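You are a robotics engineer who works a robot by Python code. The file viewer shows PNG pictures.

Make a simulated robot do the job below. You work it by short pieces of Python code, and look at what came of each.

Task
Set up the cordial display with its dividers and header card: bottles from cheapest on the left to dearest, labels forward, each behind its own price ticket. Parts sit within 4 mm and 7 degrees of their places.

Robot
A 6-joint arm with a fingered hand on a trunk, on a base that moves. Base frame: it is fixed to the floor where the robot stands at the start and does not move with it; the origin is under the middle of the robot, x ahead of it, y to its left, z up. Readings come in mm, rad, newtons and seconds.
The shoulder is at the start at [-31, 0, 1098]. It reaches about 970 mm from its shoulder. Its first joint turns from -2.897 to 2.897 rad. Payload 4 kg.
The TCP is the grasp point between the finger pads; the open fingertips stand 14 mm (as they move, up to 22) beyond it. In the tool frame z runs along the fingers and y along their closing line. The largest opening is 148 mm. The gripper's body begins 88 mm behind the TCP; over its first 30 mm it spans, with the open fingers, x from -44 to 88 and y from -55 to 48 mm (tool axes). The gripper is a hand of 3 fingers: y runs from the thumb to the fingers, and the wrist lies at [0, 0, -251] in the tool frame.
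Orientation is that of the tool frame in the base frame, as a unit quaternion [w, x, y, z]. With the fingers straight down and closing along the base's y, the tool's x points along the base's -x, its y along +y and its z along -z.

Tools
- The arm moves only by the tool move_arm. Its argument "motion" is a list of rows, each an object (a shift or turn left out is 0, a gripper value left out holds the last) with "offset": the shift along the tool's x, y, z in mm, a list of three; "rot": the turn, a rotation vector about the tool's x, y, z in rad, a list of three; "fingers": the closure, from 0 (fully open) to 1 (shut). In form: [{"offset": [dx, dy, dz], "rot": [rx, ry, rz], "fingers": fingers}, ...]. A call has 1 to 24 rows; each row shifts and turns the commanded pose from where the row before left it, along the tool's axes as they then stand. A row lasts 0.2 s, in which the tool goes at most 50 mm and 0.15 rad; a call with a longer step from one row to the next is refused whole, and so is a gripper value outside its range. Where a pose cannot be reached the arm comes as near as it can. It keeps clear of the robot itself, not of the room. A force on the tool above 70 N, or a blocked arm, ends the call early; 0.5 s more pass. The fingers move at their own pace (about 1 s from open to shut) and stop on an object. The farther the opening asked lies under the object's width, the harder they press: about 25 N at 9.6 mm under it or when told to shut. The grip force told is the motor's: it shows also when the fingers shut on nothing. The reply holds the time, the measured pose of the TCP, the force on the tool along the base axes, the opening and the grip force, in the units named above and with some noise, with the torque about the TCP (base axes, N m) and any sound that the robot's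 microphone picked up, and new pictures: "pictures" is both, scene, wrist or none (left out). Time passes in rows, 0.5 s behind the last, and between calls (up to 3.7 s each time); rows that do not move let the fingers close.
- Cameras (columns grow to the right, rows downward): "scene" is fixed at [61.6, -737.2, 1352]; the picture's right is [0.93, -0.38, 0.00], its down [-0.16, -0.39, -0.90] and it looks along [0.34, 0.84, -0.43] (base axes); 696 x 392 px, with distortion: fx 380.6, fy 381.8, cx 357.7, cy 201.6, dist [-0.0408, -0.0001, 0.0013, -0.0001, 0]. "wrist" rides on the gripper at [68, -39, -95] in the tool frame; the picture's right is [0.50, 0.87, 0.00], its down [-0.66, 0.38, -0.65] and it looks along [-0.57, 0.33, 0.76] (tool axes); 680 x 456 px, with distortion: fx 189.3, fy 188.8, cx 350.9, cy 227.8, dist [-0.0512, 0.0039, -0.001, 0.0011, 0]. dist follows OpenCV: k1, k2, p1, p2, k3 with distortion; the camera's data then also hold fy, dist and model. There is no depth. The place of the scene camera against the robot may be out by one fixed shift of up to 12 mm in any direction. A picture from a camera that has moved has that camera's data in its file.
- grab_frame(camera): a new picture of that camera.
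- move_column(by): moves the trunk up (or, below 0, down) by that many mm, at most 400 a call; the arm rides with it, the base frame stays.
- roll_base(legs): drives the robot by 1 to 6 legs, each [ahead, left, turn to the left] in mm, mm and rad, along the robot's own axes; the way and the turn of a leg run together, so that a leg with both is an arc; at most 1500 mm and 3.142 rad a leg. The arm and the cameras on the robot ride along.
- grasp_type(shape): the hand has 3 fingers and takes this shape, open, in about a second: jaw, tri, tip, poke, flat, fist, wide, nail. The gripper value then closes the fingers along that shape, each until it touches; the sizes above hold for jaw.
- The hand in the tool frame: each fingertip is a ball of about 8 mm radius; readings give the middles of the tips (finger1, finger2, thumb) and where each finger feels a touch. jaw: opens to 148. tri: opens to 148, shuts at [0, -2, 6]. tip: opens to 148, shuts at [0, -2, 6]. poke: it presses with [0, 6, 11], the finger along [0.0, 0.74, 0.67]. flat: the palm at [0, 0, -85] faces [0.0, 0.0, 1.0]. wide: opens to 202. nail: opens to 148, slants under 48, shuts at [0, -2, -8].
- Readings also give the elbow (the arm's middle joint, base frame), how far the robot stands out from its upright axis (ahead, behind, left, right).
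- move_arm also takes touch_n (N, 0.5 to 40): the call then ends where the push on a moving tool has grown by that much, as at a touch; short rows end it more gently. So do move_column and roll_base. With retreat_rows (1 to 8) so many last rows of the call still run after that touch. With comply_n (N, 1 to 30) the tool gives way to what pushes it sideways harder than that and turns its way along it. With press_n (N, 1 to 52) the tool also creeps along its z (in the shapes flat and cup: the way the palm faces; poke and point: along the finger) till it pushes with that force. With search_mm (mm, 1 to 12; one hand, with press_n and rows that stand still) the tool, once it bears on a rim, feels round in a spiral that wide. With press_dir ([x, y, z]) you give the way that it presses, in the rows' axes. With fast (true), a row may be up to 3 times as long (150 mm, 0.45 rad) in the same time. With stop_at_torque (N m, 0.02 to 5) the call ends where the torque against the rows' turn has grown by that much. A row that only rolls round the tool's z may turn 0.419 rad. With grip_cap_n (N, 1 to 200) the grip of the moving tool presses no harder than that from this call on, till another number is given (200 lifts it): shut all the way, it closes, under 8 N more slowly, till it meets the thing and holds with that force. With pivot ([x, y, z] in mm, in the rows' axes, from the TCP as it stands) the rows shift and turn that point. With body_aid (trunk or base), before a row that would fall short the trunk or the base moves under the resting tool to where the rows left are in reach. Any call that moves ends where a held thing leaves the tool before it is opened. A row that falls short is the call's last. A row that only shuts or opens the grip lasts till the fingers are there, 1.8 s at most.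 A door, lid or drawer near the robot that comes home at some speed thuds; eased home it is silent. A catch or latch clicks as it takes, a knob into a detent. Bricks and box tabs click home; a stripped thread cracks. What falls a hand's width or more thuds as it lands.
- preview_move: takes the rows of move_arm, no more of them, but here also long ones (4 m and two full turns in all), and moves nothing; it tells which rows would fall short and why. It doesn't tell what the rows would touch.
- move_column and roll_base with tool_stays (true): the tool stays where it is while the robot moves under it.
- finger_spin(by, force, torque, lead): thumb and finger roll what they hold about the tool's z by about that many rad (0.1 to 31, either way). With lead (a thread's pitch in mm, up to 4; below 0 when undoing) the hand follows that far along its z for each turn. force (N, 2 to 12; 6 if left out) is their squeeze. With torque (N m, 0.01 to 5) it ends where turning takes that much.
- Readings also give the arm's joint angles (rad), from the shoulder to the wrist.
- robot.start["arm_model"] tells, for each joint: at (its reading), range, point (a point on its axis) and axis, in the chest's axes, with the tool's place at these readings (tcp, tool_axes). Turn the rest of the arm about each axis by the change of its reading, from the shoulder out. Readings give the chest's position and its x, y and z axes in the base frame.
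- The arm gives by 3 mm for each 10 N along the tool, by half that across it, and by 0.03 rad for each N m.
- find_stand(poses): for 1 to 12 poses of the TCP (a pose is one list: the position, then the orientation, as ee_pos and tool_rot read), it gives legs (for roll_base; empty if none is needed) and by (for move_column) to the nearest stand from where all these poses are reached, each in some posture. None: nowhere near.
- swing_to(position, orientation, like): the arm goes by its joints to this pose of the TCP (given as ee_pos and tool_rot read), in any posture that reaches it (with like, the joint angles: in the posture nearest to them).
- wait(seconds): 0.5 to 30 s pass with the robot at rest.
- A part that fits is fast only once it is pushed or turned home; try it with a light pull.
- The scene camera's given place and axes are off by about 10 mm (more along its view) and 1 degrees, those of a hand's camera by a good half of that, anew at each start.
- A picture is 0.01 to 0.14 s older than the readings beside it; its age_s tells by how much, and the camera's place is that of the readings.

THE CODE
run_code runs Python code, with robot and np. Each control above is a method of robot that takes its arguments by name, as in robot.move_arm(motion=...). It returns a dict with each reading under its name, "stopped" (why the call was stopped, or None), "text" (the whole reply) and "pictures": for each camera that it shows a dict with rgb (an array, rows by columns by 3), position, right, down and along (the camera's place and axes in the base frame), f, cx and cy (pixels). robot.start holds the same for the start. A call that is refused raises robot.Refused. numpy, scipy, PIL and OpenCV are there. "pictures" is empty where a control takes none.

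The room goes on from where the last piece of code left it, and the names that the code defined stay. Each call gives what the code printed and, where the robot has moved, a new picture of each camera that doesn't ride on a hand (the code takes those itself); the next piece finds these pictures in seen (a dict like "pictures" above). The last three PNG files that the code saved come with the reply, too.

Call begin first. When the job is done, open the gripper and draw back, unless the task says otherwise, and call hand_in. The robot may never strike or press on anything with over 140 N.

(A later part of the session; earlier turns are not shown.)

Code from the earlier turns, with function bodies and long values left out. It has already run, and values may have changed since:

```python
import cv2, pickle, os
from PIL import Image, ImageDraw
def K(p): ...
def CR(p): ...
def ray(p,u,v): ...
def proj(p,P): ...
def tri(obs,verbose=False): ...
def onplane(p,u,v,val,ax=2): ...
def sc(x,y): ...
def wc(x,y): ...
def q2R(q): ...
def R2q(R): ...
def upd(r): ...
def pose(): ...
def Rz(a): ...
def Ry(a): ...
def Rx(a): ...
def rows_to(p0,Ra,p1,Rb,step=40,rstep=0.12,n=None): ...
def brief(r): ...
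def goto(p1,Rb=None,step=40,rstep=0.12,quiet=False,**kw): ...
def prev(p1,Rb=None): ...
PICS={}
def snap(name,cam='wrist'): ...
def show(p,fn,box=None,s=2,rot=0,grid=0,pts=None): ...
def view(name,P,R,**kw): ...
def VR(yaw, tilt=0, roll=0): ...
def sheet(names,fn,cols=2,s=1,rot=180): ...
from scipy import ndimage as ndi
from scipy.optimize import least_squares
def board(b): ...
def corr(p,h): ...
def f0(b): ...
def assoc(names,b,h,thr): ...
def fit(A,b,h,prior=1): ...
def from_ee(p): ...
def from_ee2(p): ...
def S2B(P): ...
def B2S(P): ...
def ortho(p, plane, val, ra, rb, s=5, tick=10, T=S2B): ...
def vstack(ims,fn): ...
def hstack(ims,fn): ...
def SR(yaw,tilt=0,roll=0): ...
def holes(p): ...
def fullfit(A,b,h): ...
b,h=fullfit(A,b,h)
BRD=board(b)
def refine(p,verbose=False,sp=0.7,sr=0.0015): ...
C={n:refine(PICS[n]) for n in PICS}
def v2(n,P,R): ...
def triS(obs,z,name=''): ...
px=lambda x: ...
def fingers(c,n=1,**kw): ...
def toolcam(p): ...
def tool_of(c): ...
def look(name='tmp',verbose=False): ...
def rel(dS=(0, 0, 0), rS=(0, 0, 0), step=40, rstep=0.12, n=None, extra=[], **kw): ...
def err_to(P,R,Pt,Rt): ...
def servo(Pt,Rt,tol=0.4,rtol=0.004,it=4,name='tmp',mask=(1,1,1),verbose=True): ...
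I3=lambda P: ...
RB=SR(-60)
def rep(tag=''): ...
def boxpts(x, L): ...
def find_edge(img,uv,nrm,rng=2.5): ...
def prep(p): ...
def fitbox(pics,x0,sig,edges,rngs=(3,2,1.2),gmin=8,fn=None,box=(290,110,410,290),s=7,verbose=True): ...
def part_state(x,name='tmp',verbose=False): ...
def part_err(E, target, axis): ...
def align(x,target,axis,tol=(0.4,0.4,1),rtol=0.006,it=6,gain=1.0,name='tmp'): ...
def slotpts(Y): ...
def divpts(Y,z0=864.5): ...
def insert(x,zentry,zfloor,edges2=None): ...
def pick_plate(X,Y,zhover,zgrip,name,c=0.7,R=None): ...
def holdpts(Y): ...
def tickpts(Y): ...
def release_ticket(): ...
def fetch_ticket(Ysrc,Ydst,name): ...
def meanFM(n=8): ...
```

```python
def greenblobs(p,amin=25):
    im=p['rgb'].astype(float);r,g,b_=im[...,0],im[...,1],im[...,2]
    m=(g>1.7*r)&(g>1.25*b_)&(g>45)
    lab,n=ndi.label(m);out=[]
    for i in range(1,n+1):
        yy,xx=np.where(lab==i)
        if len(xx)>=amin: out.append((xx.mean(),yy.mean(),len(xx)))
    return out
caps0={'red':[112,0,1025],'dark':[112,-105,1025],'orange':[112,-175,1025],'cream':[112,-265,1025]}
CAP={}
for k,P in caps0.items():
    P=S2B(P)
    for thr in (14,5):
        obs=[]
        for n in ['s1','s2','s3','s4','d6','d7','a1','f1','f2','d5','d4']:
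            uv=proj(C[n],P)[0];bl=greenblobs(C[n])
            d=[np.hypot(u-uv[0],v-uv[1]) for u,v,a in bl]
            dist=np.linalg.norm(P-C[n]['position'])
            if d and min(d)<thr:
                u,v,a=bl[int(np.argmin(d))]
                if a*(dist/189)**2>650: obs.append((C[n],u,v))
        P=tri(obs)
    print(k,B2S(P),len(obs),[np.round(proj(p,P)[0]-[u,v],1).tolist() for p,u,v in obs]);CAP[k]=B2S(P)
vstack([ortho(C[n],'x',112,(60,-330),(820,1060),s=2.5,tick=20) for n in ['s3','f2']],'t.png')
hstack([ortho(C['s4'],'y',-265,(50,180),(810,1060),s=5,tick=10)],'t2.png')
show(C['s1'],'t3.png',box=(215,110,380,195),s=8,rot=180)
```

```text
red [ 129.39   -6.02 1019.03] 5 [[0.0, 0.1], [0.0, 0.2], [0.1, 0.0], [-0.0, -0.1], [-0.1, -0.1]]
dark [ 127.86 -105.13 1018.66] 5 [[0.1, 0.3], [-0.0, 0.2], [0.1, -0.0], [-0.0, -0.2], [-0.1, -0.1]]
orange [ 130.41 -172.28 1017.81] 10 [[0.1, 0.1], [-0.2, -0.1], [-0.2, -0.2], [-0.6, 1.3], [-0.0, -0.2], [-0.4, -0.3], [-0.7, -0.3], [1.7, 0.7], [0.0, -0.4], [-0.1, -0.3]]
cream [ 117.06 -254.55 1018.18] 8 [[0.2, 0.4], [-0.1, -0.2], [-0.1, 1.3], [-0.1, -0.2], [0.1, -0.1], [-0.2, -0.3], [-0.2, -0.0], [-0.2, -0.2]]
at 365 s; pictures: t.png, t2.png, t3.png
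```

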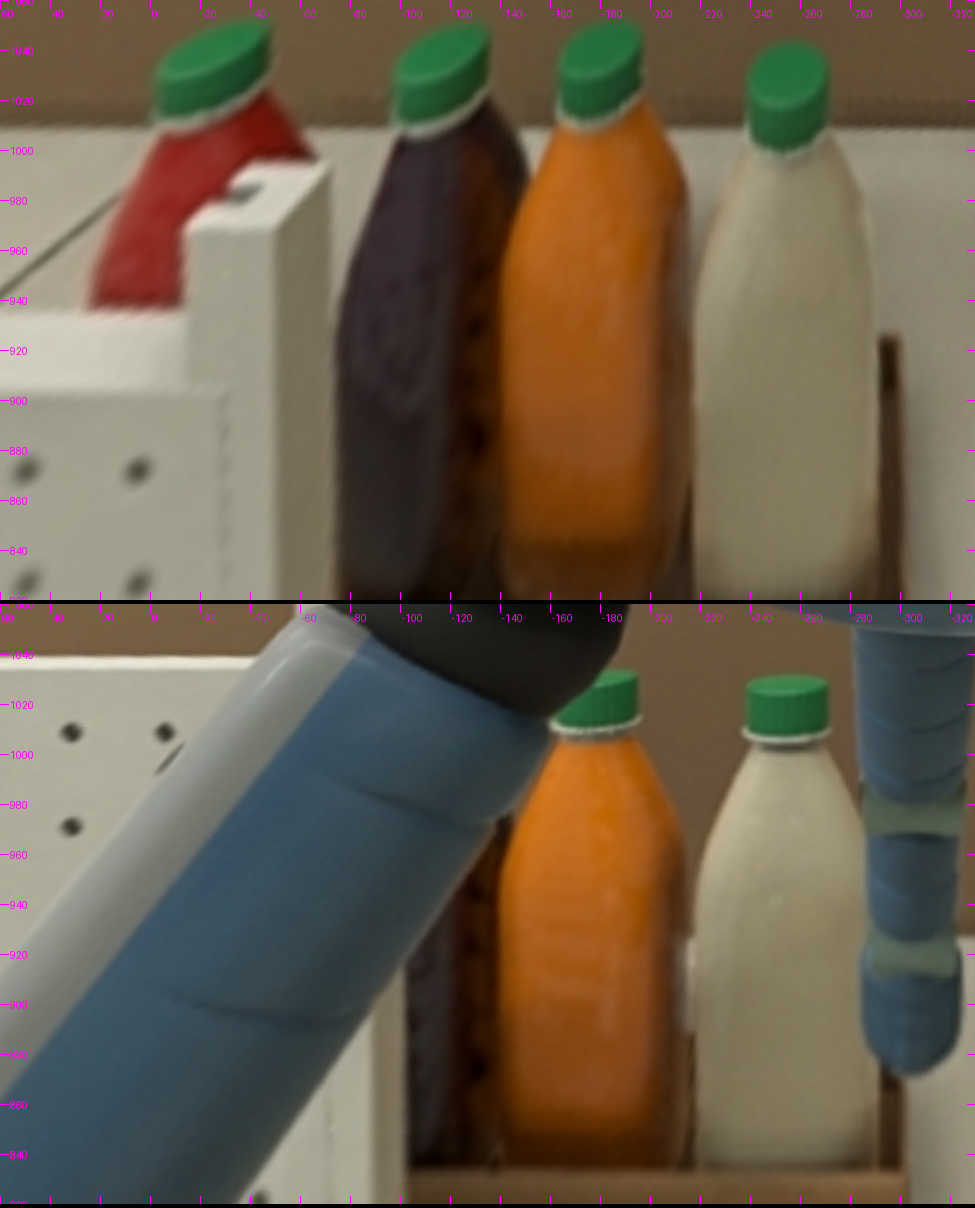

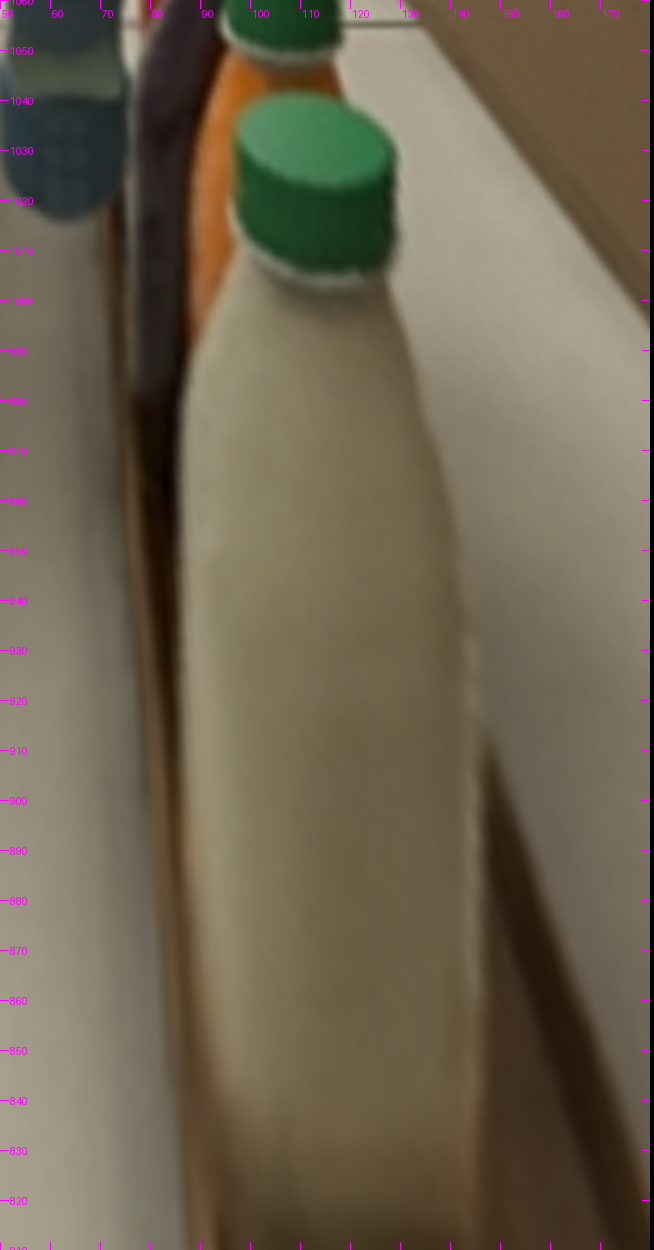

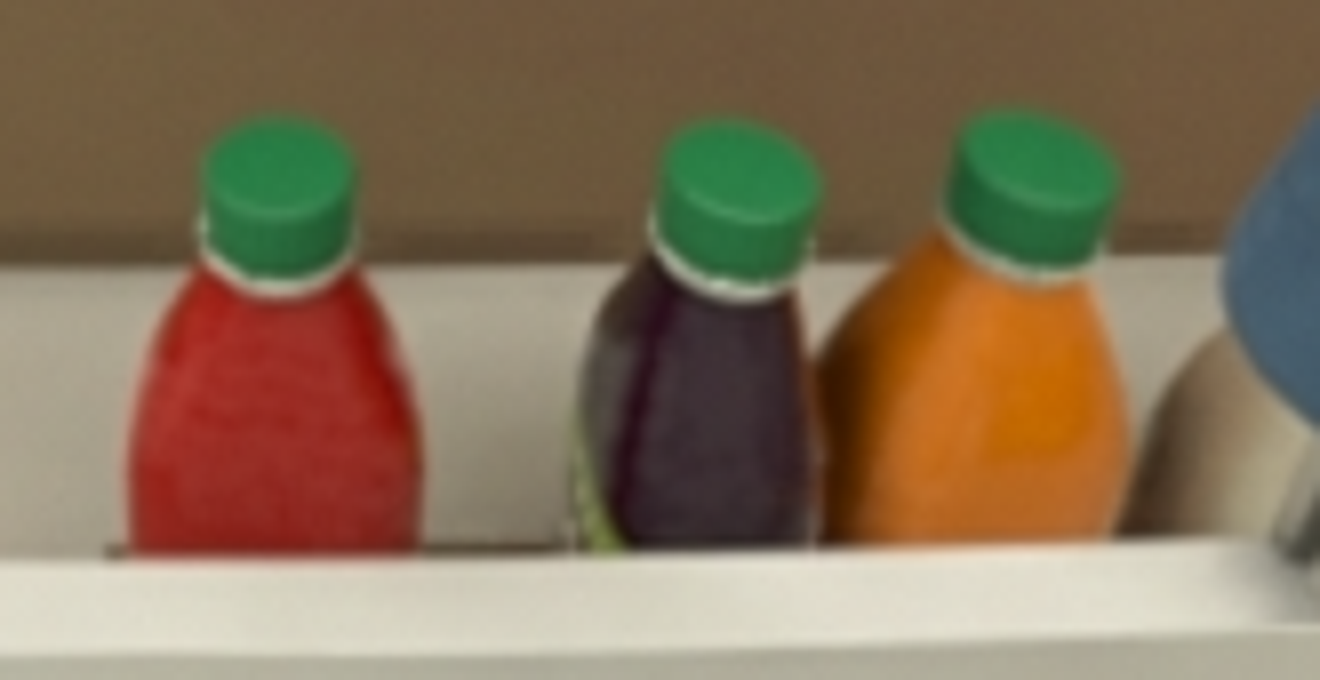

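```python
show(C['f3'],'t.png',box=(0,0,330,300),s=3.5,grid=20)
show(C['d1'],'t2.png',box=(0,0,330,160),s=4,grid=20)
show(C['s4'],'t3.png',box=(440,0,680,330),s=3.5,grid=20)
for k in CAP: print(k,S2B(CAP[k]))
print(S2B([[-302,-580,824],[-302,-160,824],[-302,200,824]]))
```

```text
red [ 704.82  137.23 1019.03]
dark [ 687.77   39.6  1018.66]
orange [ 679.74  -27.13 1017.81]
cream [ 653.66 -106.28 1018.18]
[[ 188.72 -361.94  824.  ]
 [ 254.62   52.85  824.  ]
 [ 311.11  408.39  824.  ]]
at 365 s; pictures: t.png, t2.png, t3.png
```

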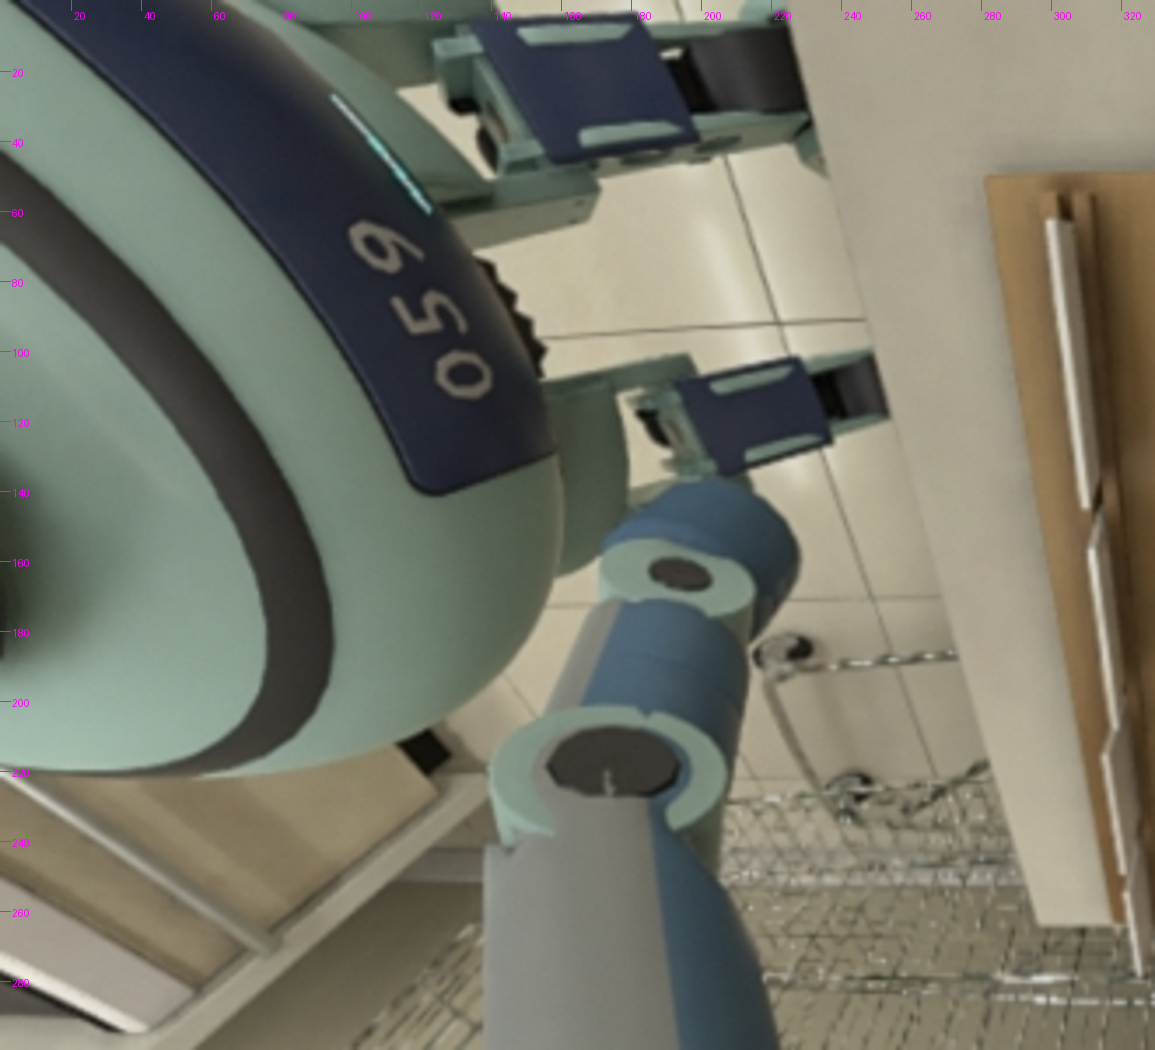

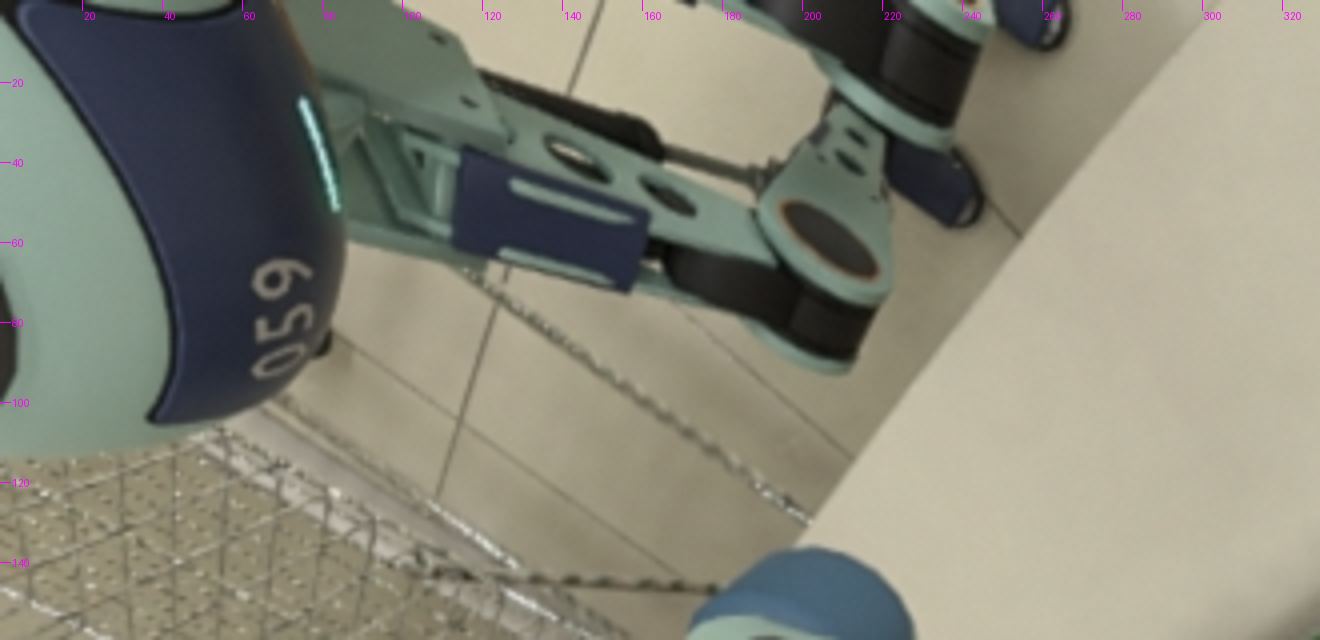

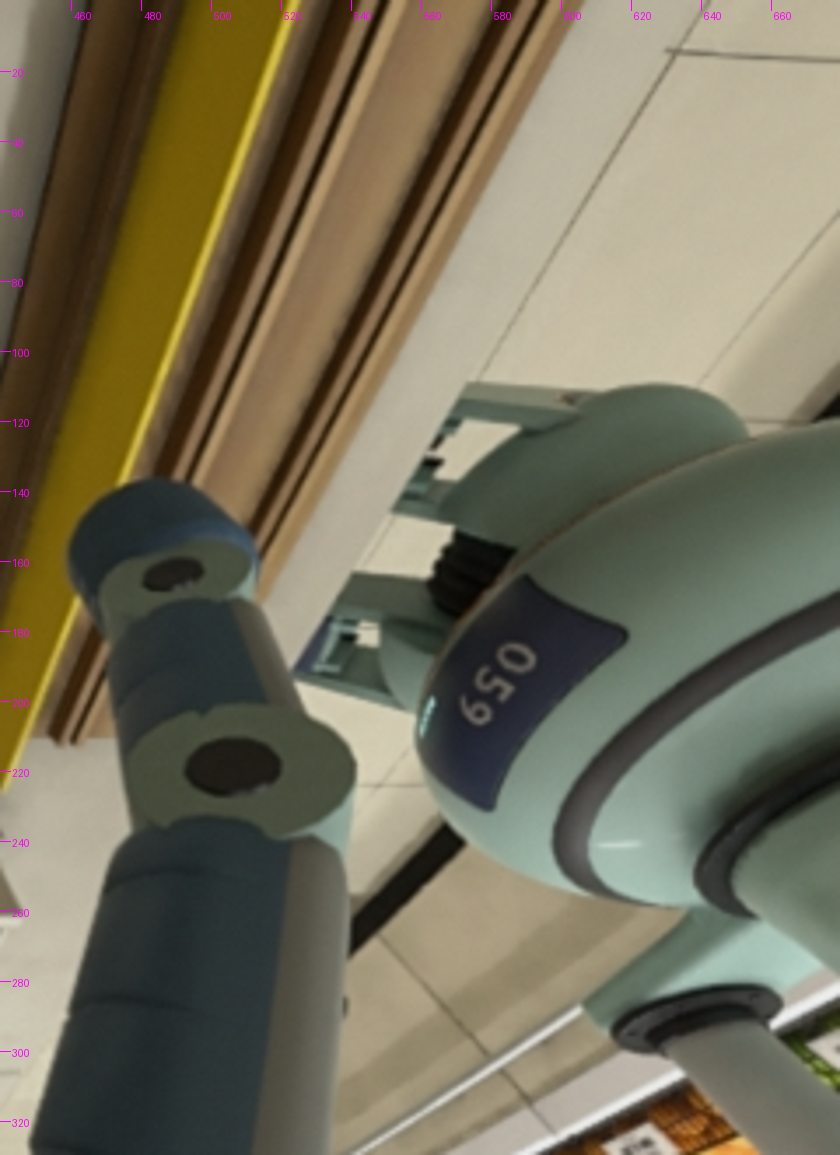

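```python
P=tri([(C['f3'],108.5,44),(C['d1'],79.5,38),(C['s4'],562,204)],True)
a=lambda n,x,y:(C[n],560-x/3.5,300-y/3.5)
bq=lambda n,x,y:(C[n],560-x/3.3,360-y/3.3)
print('knee R');tri([(C['d1'],216,82),a('a2',550,853),a('a3',733,858),bq('b1',890,1060),bq('b2',1045,1055)],True)
print('knee L');tri([(C['d1'],241,20),a('a2',300,882),a('a3',465,902),bq('b1',642,1108),bq('b2',805,1105)],True)
print('shelf board corner');P=tri([a('a2',789,679),a('a3',922,682),bq('b1',1032,880),bq('b2',1144,876)],True);print(B2S(P))
print('shelf corner');P=tri([a('a2',818,696),a('a3',952,700),bq('b1',1059,895),bq('b2',1170,890)],True);print(B2S(P))
print('leg R foot');P=tri([a('a2',800,728),a('a3',896,728),bq('b1',965,912),bq('b2',1052,910)],True);print(B2S(P))
print('leg L foot');P=tri([a('a2',275,703),a('a3',365,713),bq('b1',456,905),bq('b2',543,908)],True);print(B2S(P))
print('fruit');P=tri([a('a2',550,612),a('a3',686,622)],True);print(B2S(P))
print('table corner');P=tri([a('a2',1050,576),a('a3',1395,578)],True);print(B2S(P))
def P7(PS,R): return [float(v) for v in S2B(PS)]+R2q(R)
for lst in ([P7([129,-6,1022],SR(0)),P7([129,-6,1130],SR(0)),P7([117,-330,1130],SR(0)),P7([-84,132,1130],SR(0))],[P7([129,-6,1022],SR(0)),P7([129,-6,1260],SR(0))]):
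    print(robot.find_stand(poses=lst)['text'])
```

```text
[ 54.    31.1  763.87] [array([0.3, 0.1]), array([-2.5, -0.6]), array([-1.2, -0.1])]
knee R
[130.86 -98.73 388.12] [array([-0.7,  0.7]), array([-1.3,  1.6]), array([1.2, 0. ]), array([-0.4, -0.4]), array([ 1.2, -1.1])]
knee L
[131.29 104.98 384.12] [array([0.3, 0.7]), array([0.7, 0.5]), array([-1.2,  1. ]), array([-0.8, -0.3]), array([ 1.1, -2. ])]
shelf board corner
[ 234.7  -310.98  301.16] [array([0.1, 0.3]), array([-0.2, -0.2]), array([0.3, 0.2]), array([-0.2, -0.3])]
[-264.58 -522.45  301.16]
shelf corner
[ 216.68 -338.43  291.19] [array([-0.1,  0.2]), array([0. , 0.2]), array([0.3, 0.2]), array([-0.3, -0.6])]
[-278.08 -552.39  291.19]
leg R foot
[ 215.81 -341.43  -10.1 ] [array([0.2, 0.7]), array([-0.2,  0.1]), array([-0.2, -0.2]), array([ 0.1, -0.7])]
[-278.46 -555.49  -10.1 ]
leg L foot
[328.33 383.31  -5.67] [array([0.1, 0. ]), array([-0.2,  0.1]), array([-0.1,  0.1]), array([ 0.1, -0.2])]
[-281.05  177.93   -5.67]
fruit
[316.88 -80.43 346.17] [array([ 0. , -0.2]), array([-0. ,  0.2])]
[-219.6  -281.87  346.17]
table corner
[ 189.01 -368.54  817.15] [array([0.1, 0.9]), array([-0.3, -0.9])]
[-300.67 -586.47  817.15]
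legs: [[150.0, 150.0, 0.0]]
by: 0.0
legs: None
by: None
at 365 s; pictures: scene
```

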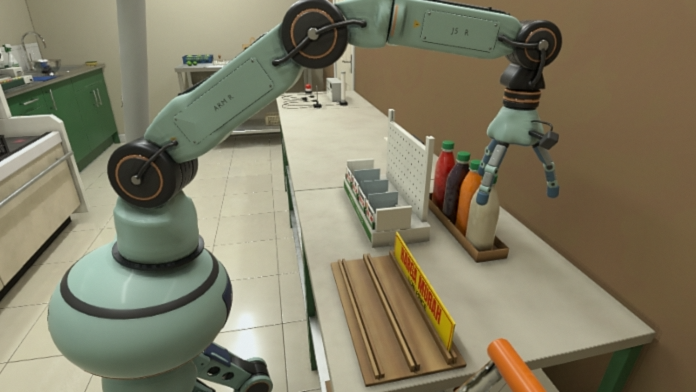

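```python
goto(S2B([-80,-380,1150]),SR(40,0),quiet=True)
goto(S2B([-200,-280,1150]),SR(0,0))
r=upd(robot.move_column(by=60));print(r['text'])
print(B2S([0,0,0]))
```

```text
pos [336.7, -81.8, 1150.5] q [-0.001, 0.334, 0.942, -0.003] F [-0.2, 0.3, 0.2] M [0.06, -0.02, 0.01] gap 146.7 grip 0.1 stop None J [0.25, -0.154, 0.0, 1.892, 0.035, 1.257, -1.145]
clock: 370.3
ee_pos: [336.1, -81.8, 1208.7]
tool_rot: [-0.002, 0.333, 0.943, -0.001]
force: [-0.4, -0.2, 0.2]
moment: [-0.03, -0.03, -0.02]
finger_gap: 146.7
grasp_force: 0.0
shape: jaw
fingertips: [[70.8, 41.6, 5.1], [-72.0, 41.2, 6.3], [0.2, -83.1, 5.4]]
joint angles: [0.246, -0.131, 0.0, 1.958, 0.019, 1.237, -1.141]
elbow: [8.8, 0.8, 1539.0]
trunk travel left (down, up): [-310.0, 7.0]
robot x, y, heading: [0.7, 0.3, -0.002]
stands out: [427.0, 260.0, 358.0, 260.0]
chest position: [-41.2, -0.1, 1164.0]
chest axes: [[0.9966, 0.0, -0.0823], [0.0, 1.0, 0.0], [0.0823, 0.0, 0.9966]]
[-545.17 -252.15    0.  ]
at 370 s; pictures: scene
```

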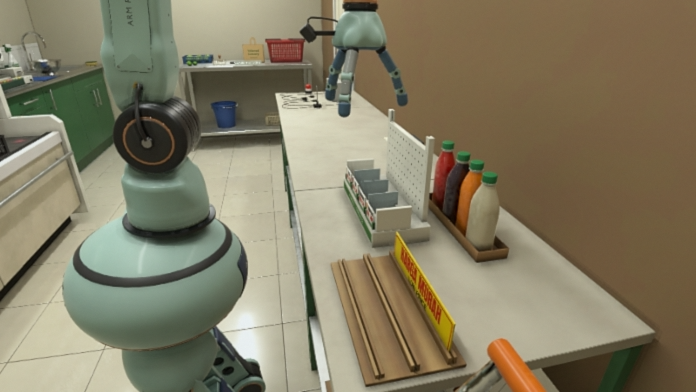

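```python
r=upd(robot.roll_base(legs=[[0,0,-0.156],[0,150,0],[70,0,0]]));print(r['text'])
xy=r['robot x, y, heading'];print(B2S([xy[0],xy[1],0]),np.degrees(xy[2]),B2S(r['ee_pos']))
p=snap('u0');show(corr(p,h),'t.png',s=2,rot=180,pts=BRD)
```

```text
clock: 374.1
ee_pos: [412.7, 5.4, 1210.0]
tool_rot: [-0.001, 0.406, 0.914, -0.001]
force: [1.3, 0.6, -0.1]
moment: [0.04, -0.03, -0.02]
finger_gap: 146.7
grasp_force: 0.1
shape: jaw
fingertips: [[70.8, 41.6, 5.1], [-72.0, 41.2, 6.3], [0.2, -83.1, 5.4]]
joint angles: [0.248, -0.133, 0.0, 1.955, 0.019, 1.241, -1.141]
elbow: [103.1, 139.7, 1536.2]
trunk travel left (down, up): [-309.0, 8.0]
robot x, y, heading: [92.6, 138.3, -0.151]
stands out: [429.0, 260.0, 358.0, 260.0]
chest position: [52.0, 143.3, 1163.4]
chest axes: [[0.9846, -0.1535, -0.0831], [0.1541, 0.9881, 0.0], [0.0822, -0.0128, 0.9965]]
[-475.42 -101.03    0.  ] -8.651662706475431 [-138.43 -182.06 1210.  ]
at 374 s; pictures: scene, t.png
```

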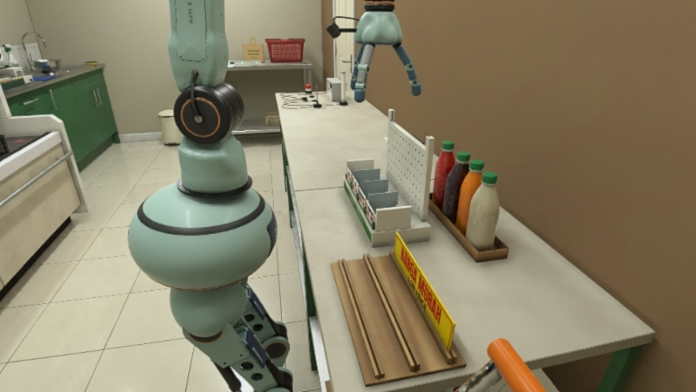

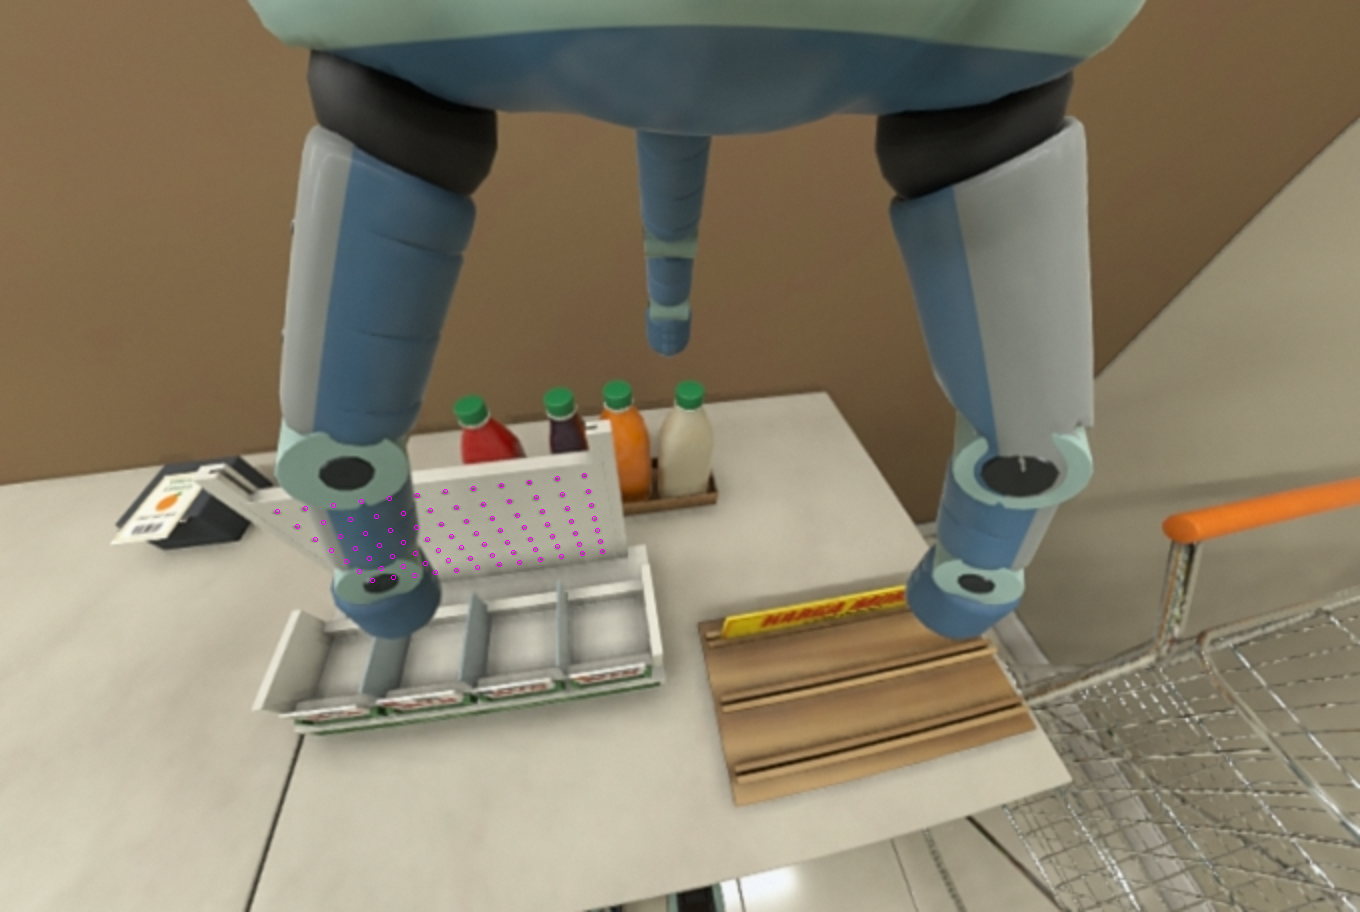

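```python
C['u0']=refine(PICS['u0'],True)
def v2(n,P,R,**kw):
    view(n,S2B(P),R,**kw);C[n]=refine(PICS[n],True)
v2('u1',[-40,-120,1170],SR(0))
v2('u2',[-40,120,1170],SR(0))
v2('u3',[-20,60,1170],SR(-90))
v2('u4',[10,-150,1170],SR(-90))
prev(S2B([140,-200,1150]),SR(-180))
```

```text
board 51 [ 0.39 -0.42 -0.71] [ 0.05 -0.04 -0.13] rms 0.192
u1 pos [520.6, 53.9, 1170.7] q [-0.002, 0.335, 0.942, 0.002] F [-0.2, -0.4, 0.3] M [-0.02, 0.0, 0.02] gap 146.7 grip 0.0 stop None J [0.044, 0.122, 0.0, 1.765, 0.007, 1.175, -1.087]
board 54 [-0.79  0.57  0.3 ] [-0.05 -0.01  0.05] rms 0.133
u2 pos [557.2, 287.6, 1166.2] q [0.002, 0.333, 0.943, 0.0] F [0.1, 0.4, -0.6] M [0.03, -0.04, 0.0] gap 146.7 grip 0.1 stop None J [-0.48, 0.26, 0.0, 1.593, -0.045, 1.21, -0.552]
board 59 [-0.52  1.08  0.57] [ 0.08 -0.08  0.04] rms 0.261
u3 pos [567.0, 223.1, 1172.7] q [0.0, 0.904, 0.428, -0.001] F [-0.5, 0.6, 0.8] M [-0.02, 0.0, -0.01] gap 146.7 grip 0.0 stop None J [-0.342, 0.243, 0.0, 1.595, -0.03, 1.225, 0.881]
no board 0
u4 pos [565.3, 12.6, 1171.3] q [0.0, 0.902, 0.433, -0.002] F [-0.8, -0.4, -0.3] M [0.0, 0.0, 0.0] gap 146.7 grip 0.0 stop None J [0.103, 0.258, 0.0, 1.571, 0.005, 1.232, 0.415]
no board 0
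every row is in reach
fingertips at the last pose, as now bent (base frame): [[714.0, -131.0, 1144.0], [603.0, -41.0, 1143.0], [737.0, 10.0, 1145.0]]
at 384 s; pictures: scene
```

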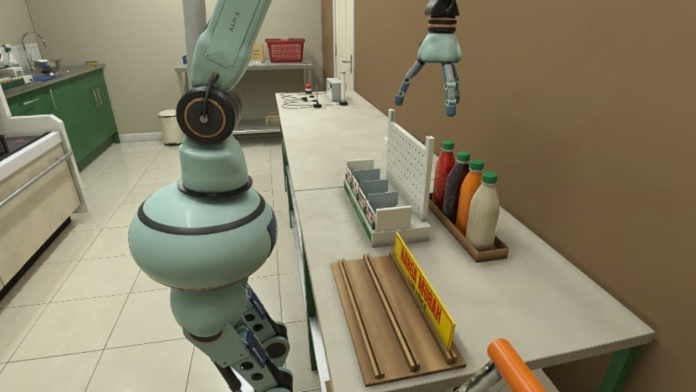

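```python
goto(S2B([120,-200,1160]),SR(-150),quiet=True)
v2('u5',[150,-215,1100],SR(-180))
v2('u6',[150,-55,1100],SR(-180))
ims=[]
for n in ['u5','u6']:
    show(C[n],'t.png',box=(220,40,470,280),s=3.2,rot=180);ims.append(Image.open('t.png').copy())
hstack(ims,'t.png')
vstack([hstack_ for hstack_ in [ortho(C[n],'z',1105,(185,-185),(-20,35),s=4) for n in ['u1','u2','u3','u4','s2']]],'t2.png')
```

```text
u5 pos [692.8, -72.6, 1099.4] q [0.0, 0.943, -0.332, -0.001] F [-0.3, 0.6, -0.4] M [-0.01, 0.01, -0.03] gap 146.7 grip 0.0 stop None J [0.183, 0.742, 0.0, 0.965, 0.016, 1.354, 1.908]
no board 0
u6 pos [715.5, 86.2, 1099.6] q [0.002, 0.941, -0.338, 0.0] F [-0.2, 0.2, 0.2] M [-0.02, 0.01, -0.01] gap 146.7 grip 0.1 stop None J [-0.075, 0.705, 0.0, 1.031, -0.009, 1.323, 2.18]
no board 0
at 390 s; pictures: scene, t.png, t2.png
```

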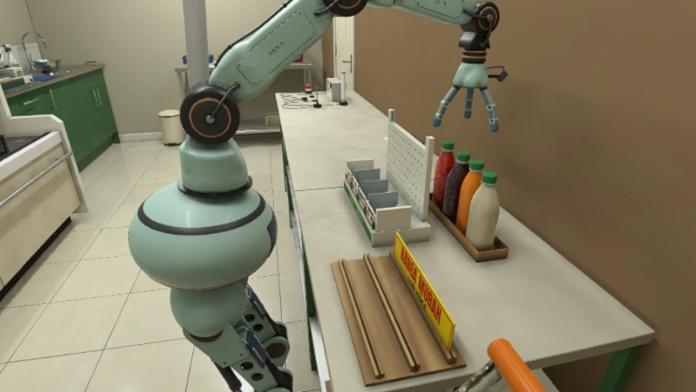

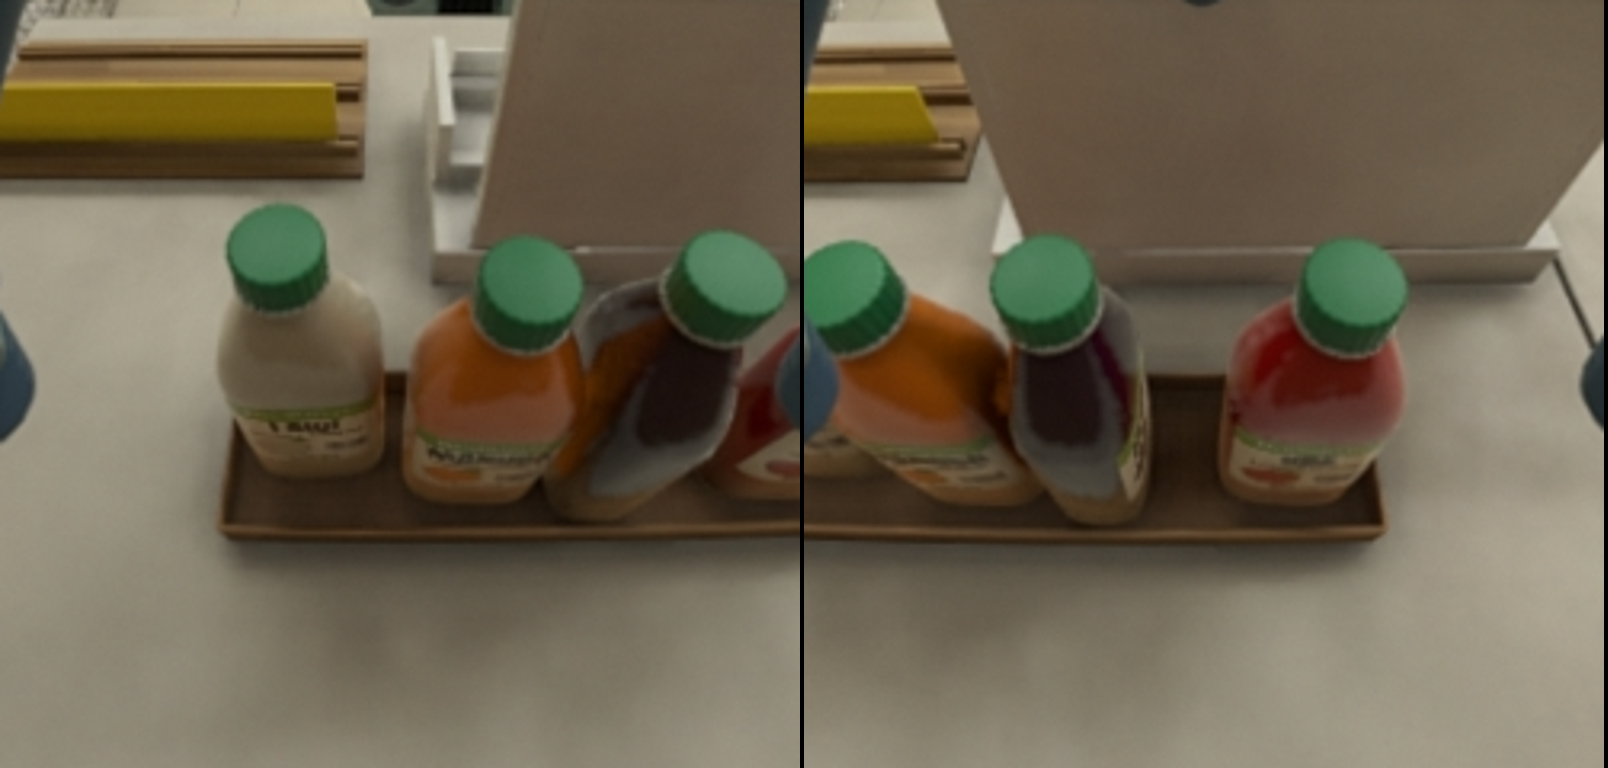

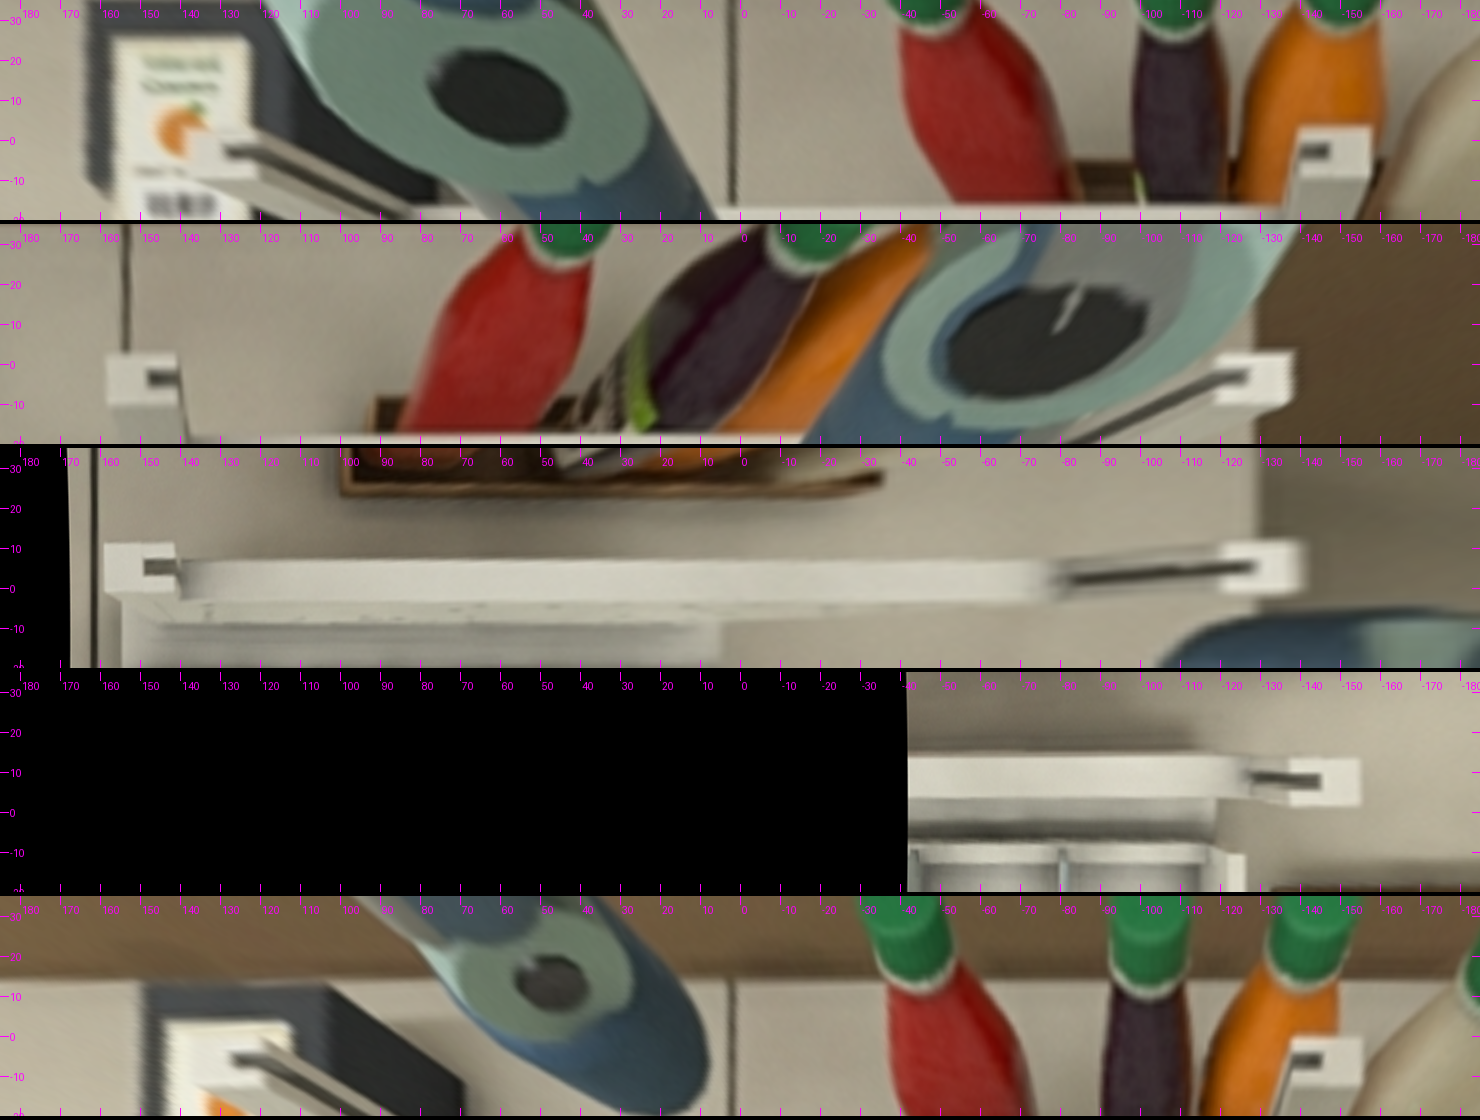

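```python
goto(S2B([130,-84,1100]),SR(-90),quiet=True)
for k in ['red','dark','orange','cream']:
    v2('top_'+k,[CAP[k][0]-4,CAP[k][1]-78,1065],SR(-90))
ims=[]
for k in ['red','dark','orange','cream']:
    X,Y,_=CAP[k]
    ims.append(ortho(C['top_'+k],'z',930,(Y+55,Y-55),(X-55,X+55),s=6))
hstack(ims[:2],'a.png');hstack(ims[2:],'b.png');vstack([Image.open('a.png'),Image.open('b.png')],'t.png');os.remove('a.png');os.remove('b.png')
```

```text
top_red pos [688.7, 61.4, 1065.8] q [-0.002, 0.903, 0.429, -0.001] F [0.2, -0.3, 0.3] M [-0.03, 0.01, -0.02] gap 146.7 grip 0.0 stop None J [-0.026, 0.644, 0.0, 1.246, 0.002, 1.169, 0.553]
no board 0
top_dark pos [674.3, -37.7, 1064.4] q [-0.002, 0.903, 0.429, 0.001] F [0.1, 0.1, 0.4] M [0.0, 0.0, 0.05] gap 146.7 grip 0.1 stop None J [0.141, 0.667, 0.0, 1.208, 0.016, 1.187, 0.38]
no board 0
top_orange pos [661.2, -101.7, 1065.0] q [0.001, 0.903, 0.429, -0.004] F [0.0, -0.5, -0.9] M [-0.03, -0.01, -0.01] gap 146.7 grip 0.0 stop None J [0.243, 0.702, 0.0, 1.145, 0.014, 1.215, 0.279]
no board 0
top_cream pos [638.6, -183.1, 1063.0] q [0.002, 0.901, 0.434, 0.003] F [-0.4, -0.1, 0.2] M [0.01, -0.03, -0.01] gap 146.7 grip 0.0 stop None J [0.379, 0.75, 0.0, 1.063, 0.035, 1.246, 0.131]
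no board 0
at 399 s; pictures: scene, t.png
```

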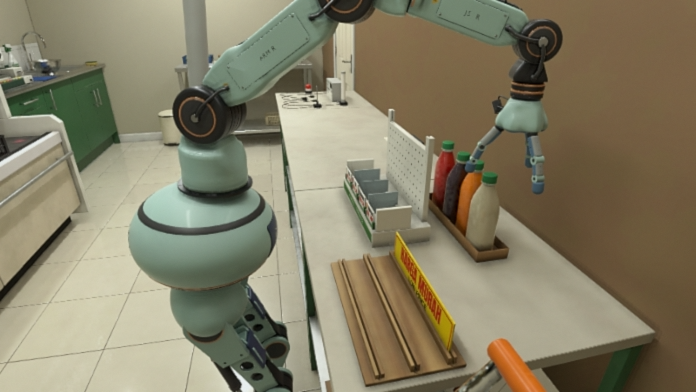

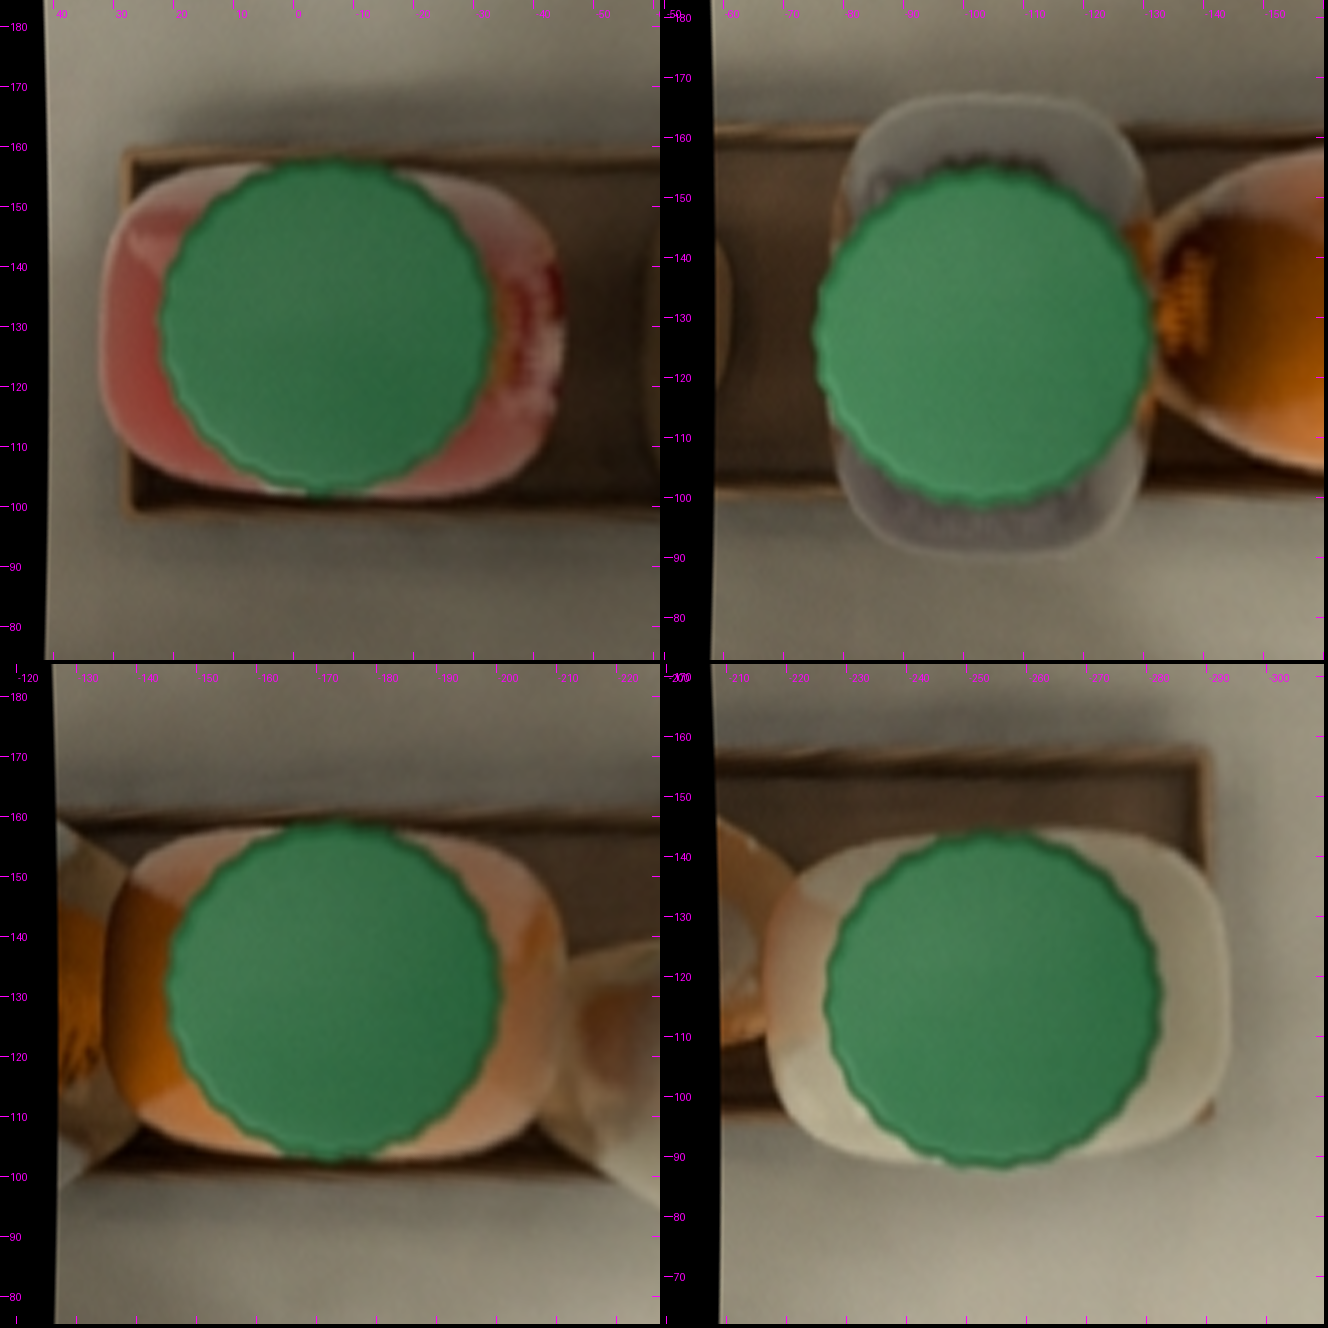

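```python
def se(th,a,b_,n): 
    c,s=np.cos(th),np.sin(th);r=(np.abs(c/b_)**n+np.abs(s/a)**n)**(-1/n);return np.c_[r*c,r*s]
def fit_outline(c,X,Y,yaw0,z=940,capz=1027,fn=None,sectors=((25,155),(205,335))):
    img=prep(c);x=np.array([X,Y,yaw0,37,26.3,3.0]);x0=x.copy()
    th=np.radians(np.concatenate([np.linspace(a,b_,40) for a,b_ in sectors]))
    def pts(x,th):
        q=se(th,x[3],x[4],x[5])@Rz(x[2])[:2,:2].T+x[:2];return S2B(np.c_[q,np.full(len(q),z)])
    cc=proj(c,S2B([X,Y,capz]))[0]
    for rng in (3,2,1.2):
        q=proj(c,pts(x,th));q2=proj(c,pts(x,th+0.01));T=[];UV=[];NR=[]
        for t,a,b_ in zip(th,q,q2):
            d=b_-a;d/=np.linalg.norm(d);nr=np.array([-d[1],d[0]])
            col=c['rgb'][int(round(a[1])),int(round(a[0]))].astype(float)
            P=B2S(onplane(c,a[0],a[1],capz))
            if np.hypot(P[0]-X,P[1]-Y)<17.8: continue
            e=find_edge(img,a,nr,rng)
            if e is None or e[1]<5: continue
            T.append(t);UV.append(a+e[0]*nr);NR.append(nr)
        T=np.array(T);UV=np.array(UV);NR=np.array(NR)
        s=least_squares(lambda x:np.r_[((proj(c,pts(x,T))-UV)*NR).sum(1)/0.3,(x-x0)/[3,3,10,2,2,.5]],x,loss='cauchy');x=s.x
    print('outline',x,len(T),'res',np.median(np.abs(s.fun[:len(T)]*.3)).round(2))
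    return x
BY={}
for k,y0 in [('red',0),('dark',90),('orange',0),('cream',0)]:
    print(k,end=' ');BY[k]=fit_outline(C['top_'+k],CAP[k][0],CAP[k][1],y0)
def fit_cap(views,P0):
    # top circle of the cap: centre, z, radius, from edges on the far side and flanks
    x=np.r_[P0[:2],1027,16.];imgs=[prep(c) for c in views]
    for rng in (3,1.5):
        O=[]
        for c,img in zip(views,imgs):
            cs=B2S(c['position']);d=cs[:2]-x[:2];full=np.linalg.norm(d)<12;a0=np.arctan2(d[1],d[0])
            for t in (np.linspace(0,2*np.pi,48,endpoint=False) if full else a0+np.pi+np.linspace(-1.3,1.3,20)):
                f=lambda x,t:S2B([x[0]+x[3]*np.cos(t),x[1]+x[3]*np.sin(t),x[2]])
                a,b_=proj(c,[f(x,t),f(x,t+.01)]);dd=(b_-a)/np.linalg.norm(b_-a);nr=np.array([-dd[1],dd[0]])
                if not(3<a[0]<676 and 3<a[1]<452): continue
                e=find_edge(img,a,nr,rng)
                if e and e[1]>8: O.append((c,t,a+e[0]*nr,nr))
        s=least_squares(lambda x:np.array([(proj(c,f(x,t))[0]-uv)@nr for c,t,uv,nr in O])/0.5,x,loss='cauchy');x=s.x
    print('cap',x,len(O),np.median(np.abs(s.fun*.5)).round(2));return x
CAPF={}
for k,vs in [('red',['top_red','u6','s1','u2']),('dark',['top_dark','top_red','u6','u5','s2','u1']),('orange',['top_orange','top_dark','u5','s3','u1']),('cream',['top_cream','top_orange','u5','s3','s4'])]:
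    print(k,end=' ');CAPF[k]=fit_cap([C[n] for n in vs],CAP[k])
```

```text
red outline [129.26  -6.07  -3.1   36.97  26.43   3.21] 75 res 0.09
dark outline [ 129.32 -104.69   88.79   36.53   26.31    3.17] 71 res 0.11
orange outline [ 130.6  -172.77   -2.15   36.89   26.41    3.18] 71 res 0.08
cream outline [ 116.82 -255.1     2.78   37.12   26.32    3.19] 73 res 0.08
red cap [ 129.37   -6.07 1025.97   16.28] 108 0.22
dark cap [ 127.63 -105.12 1026.37   16.13] 144 0.3
orange cap [ 130.46 -172.52 1025.81   16.21] 128 0.33
cream cap [ 116.82 -254.86 1026.45   16.27] 127 0.22
at 399 s; pictures: none, as the robot has not moved
```

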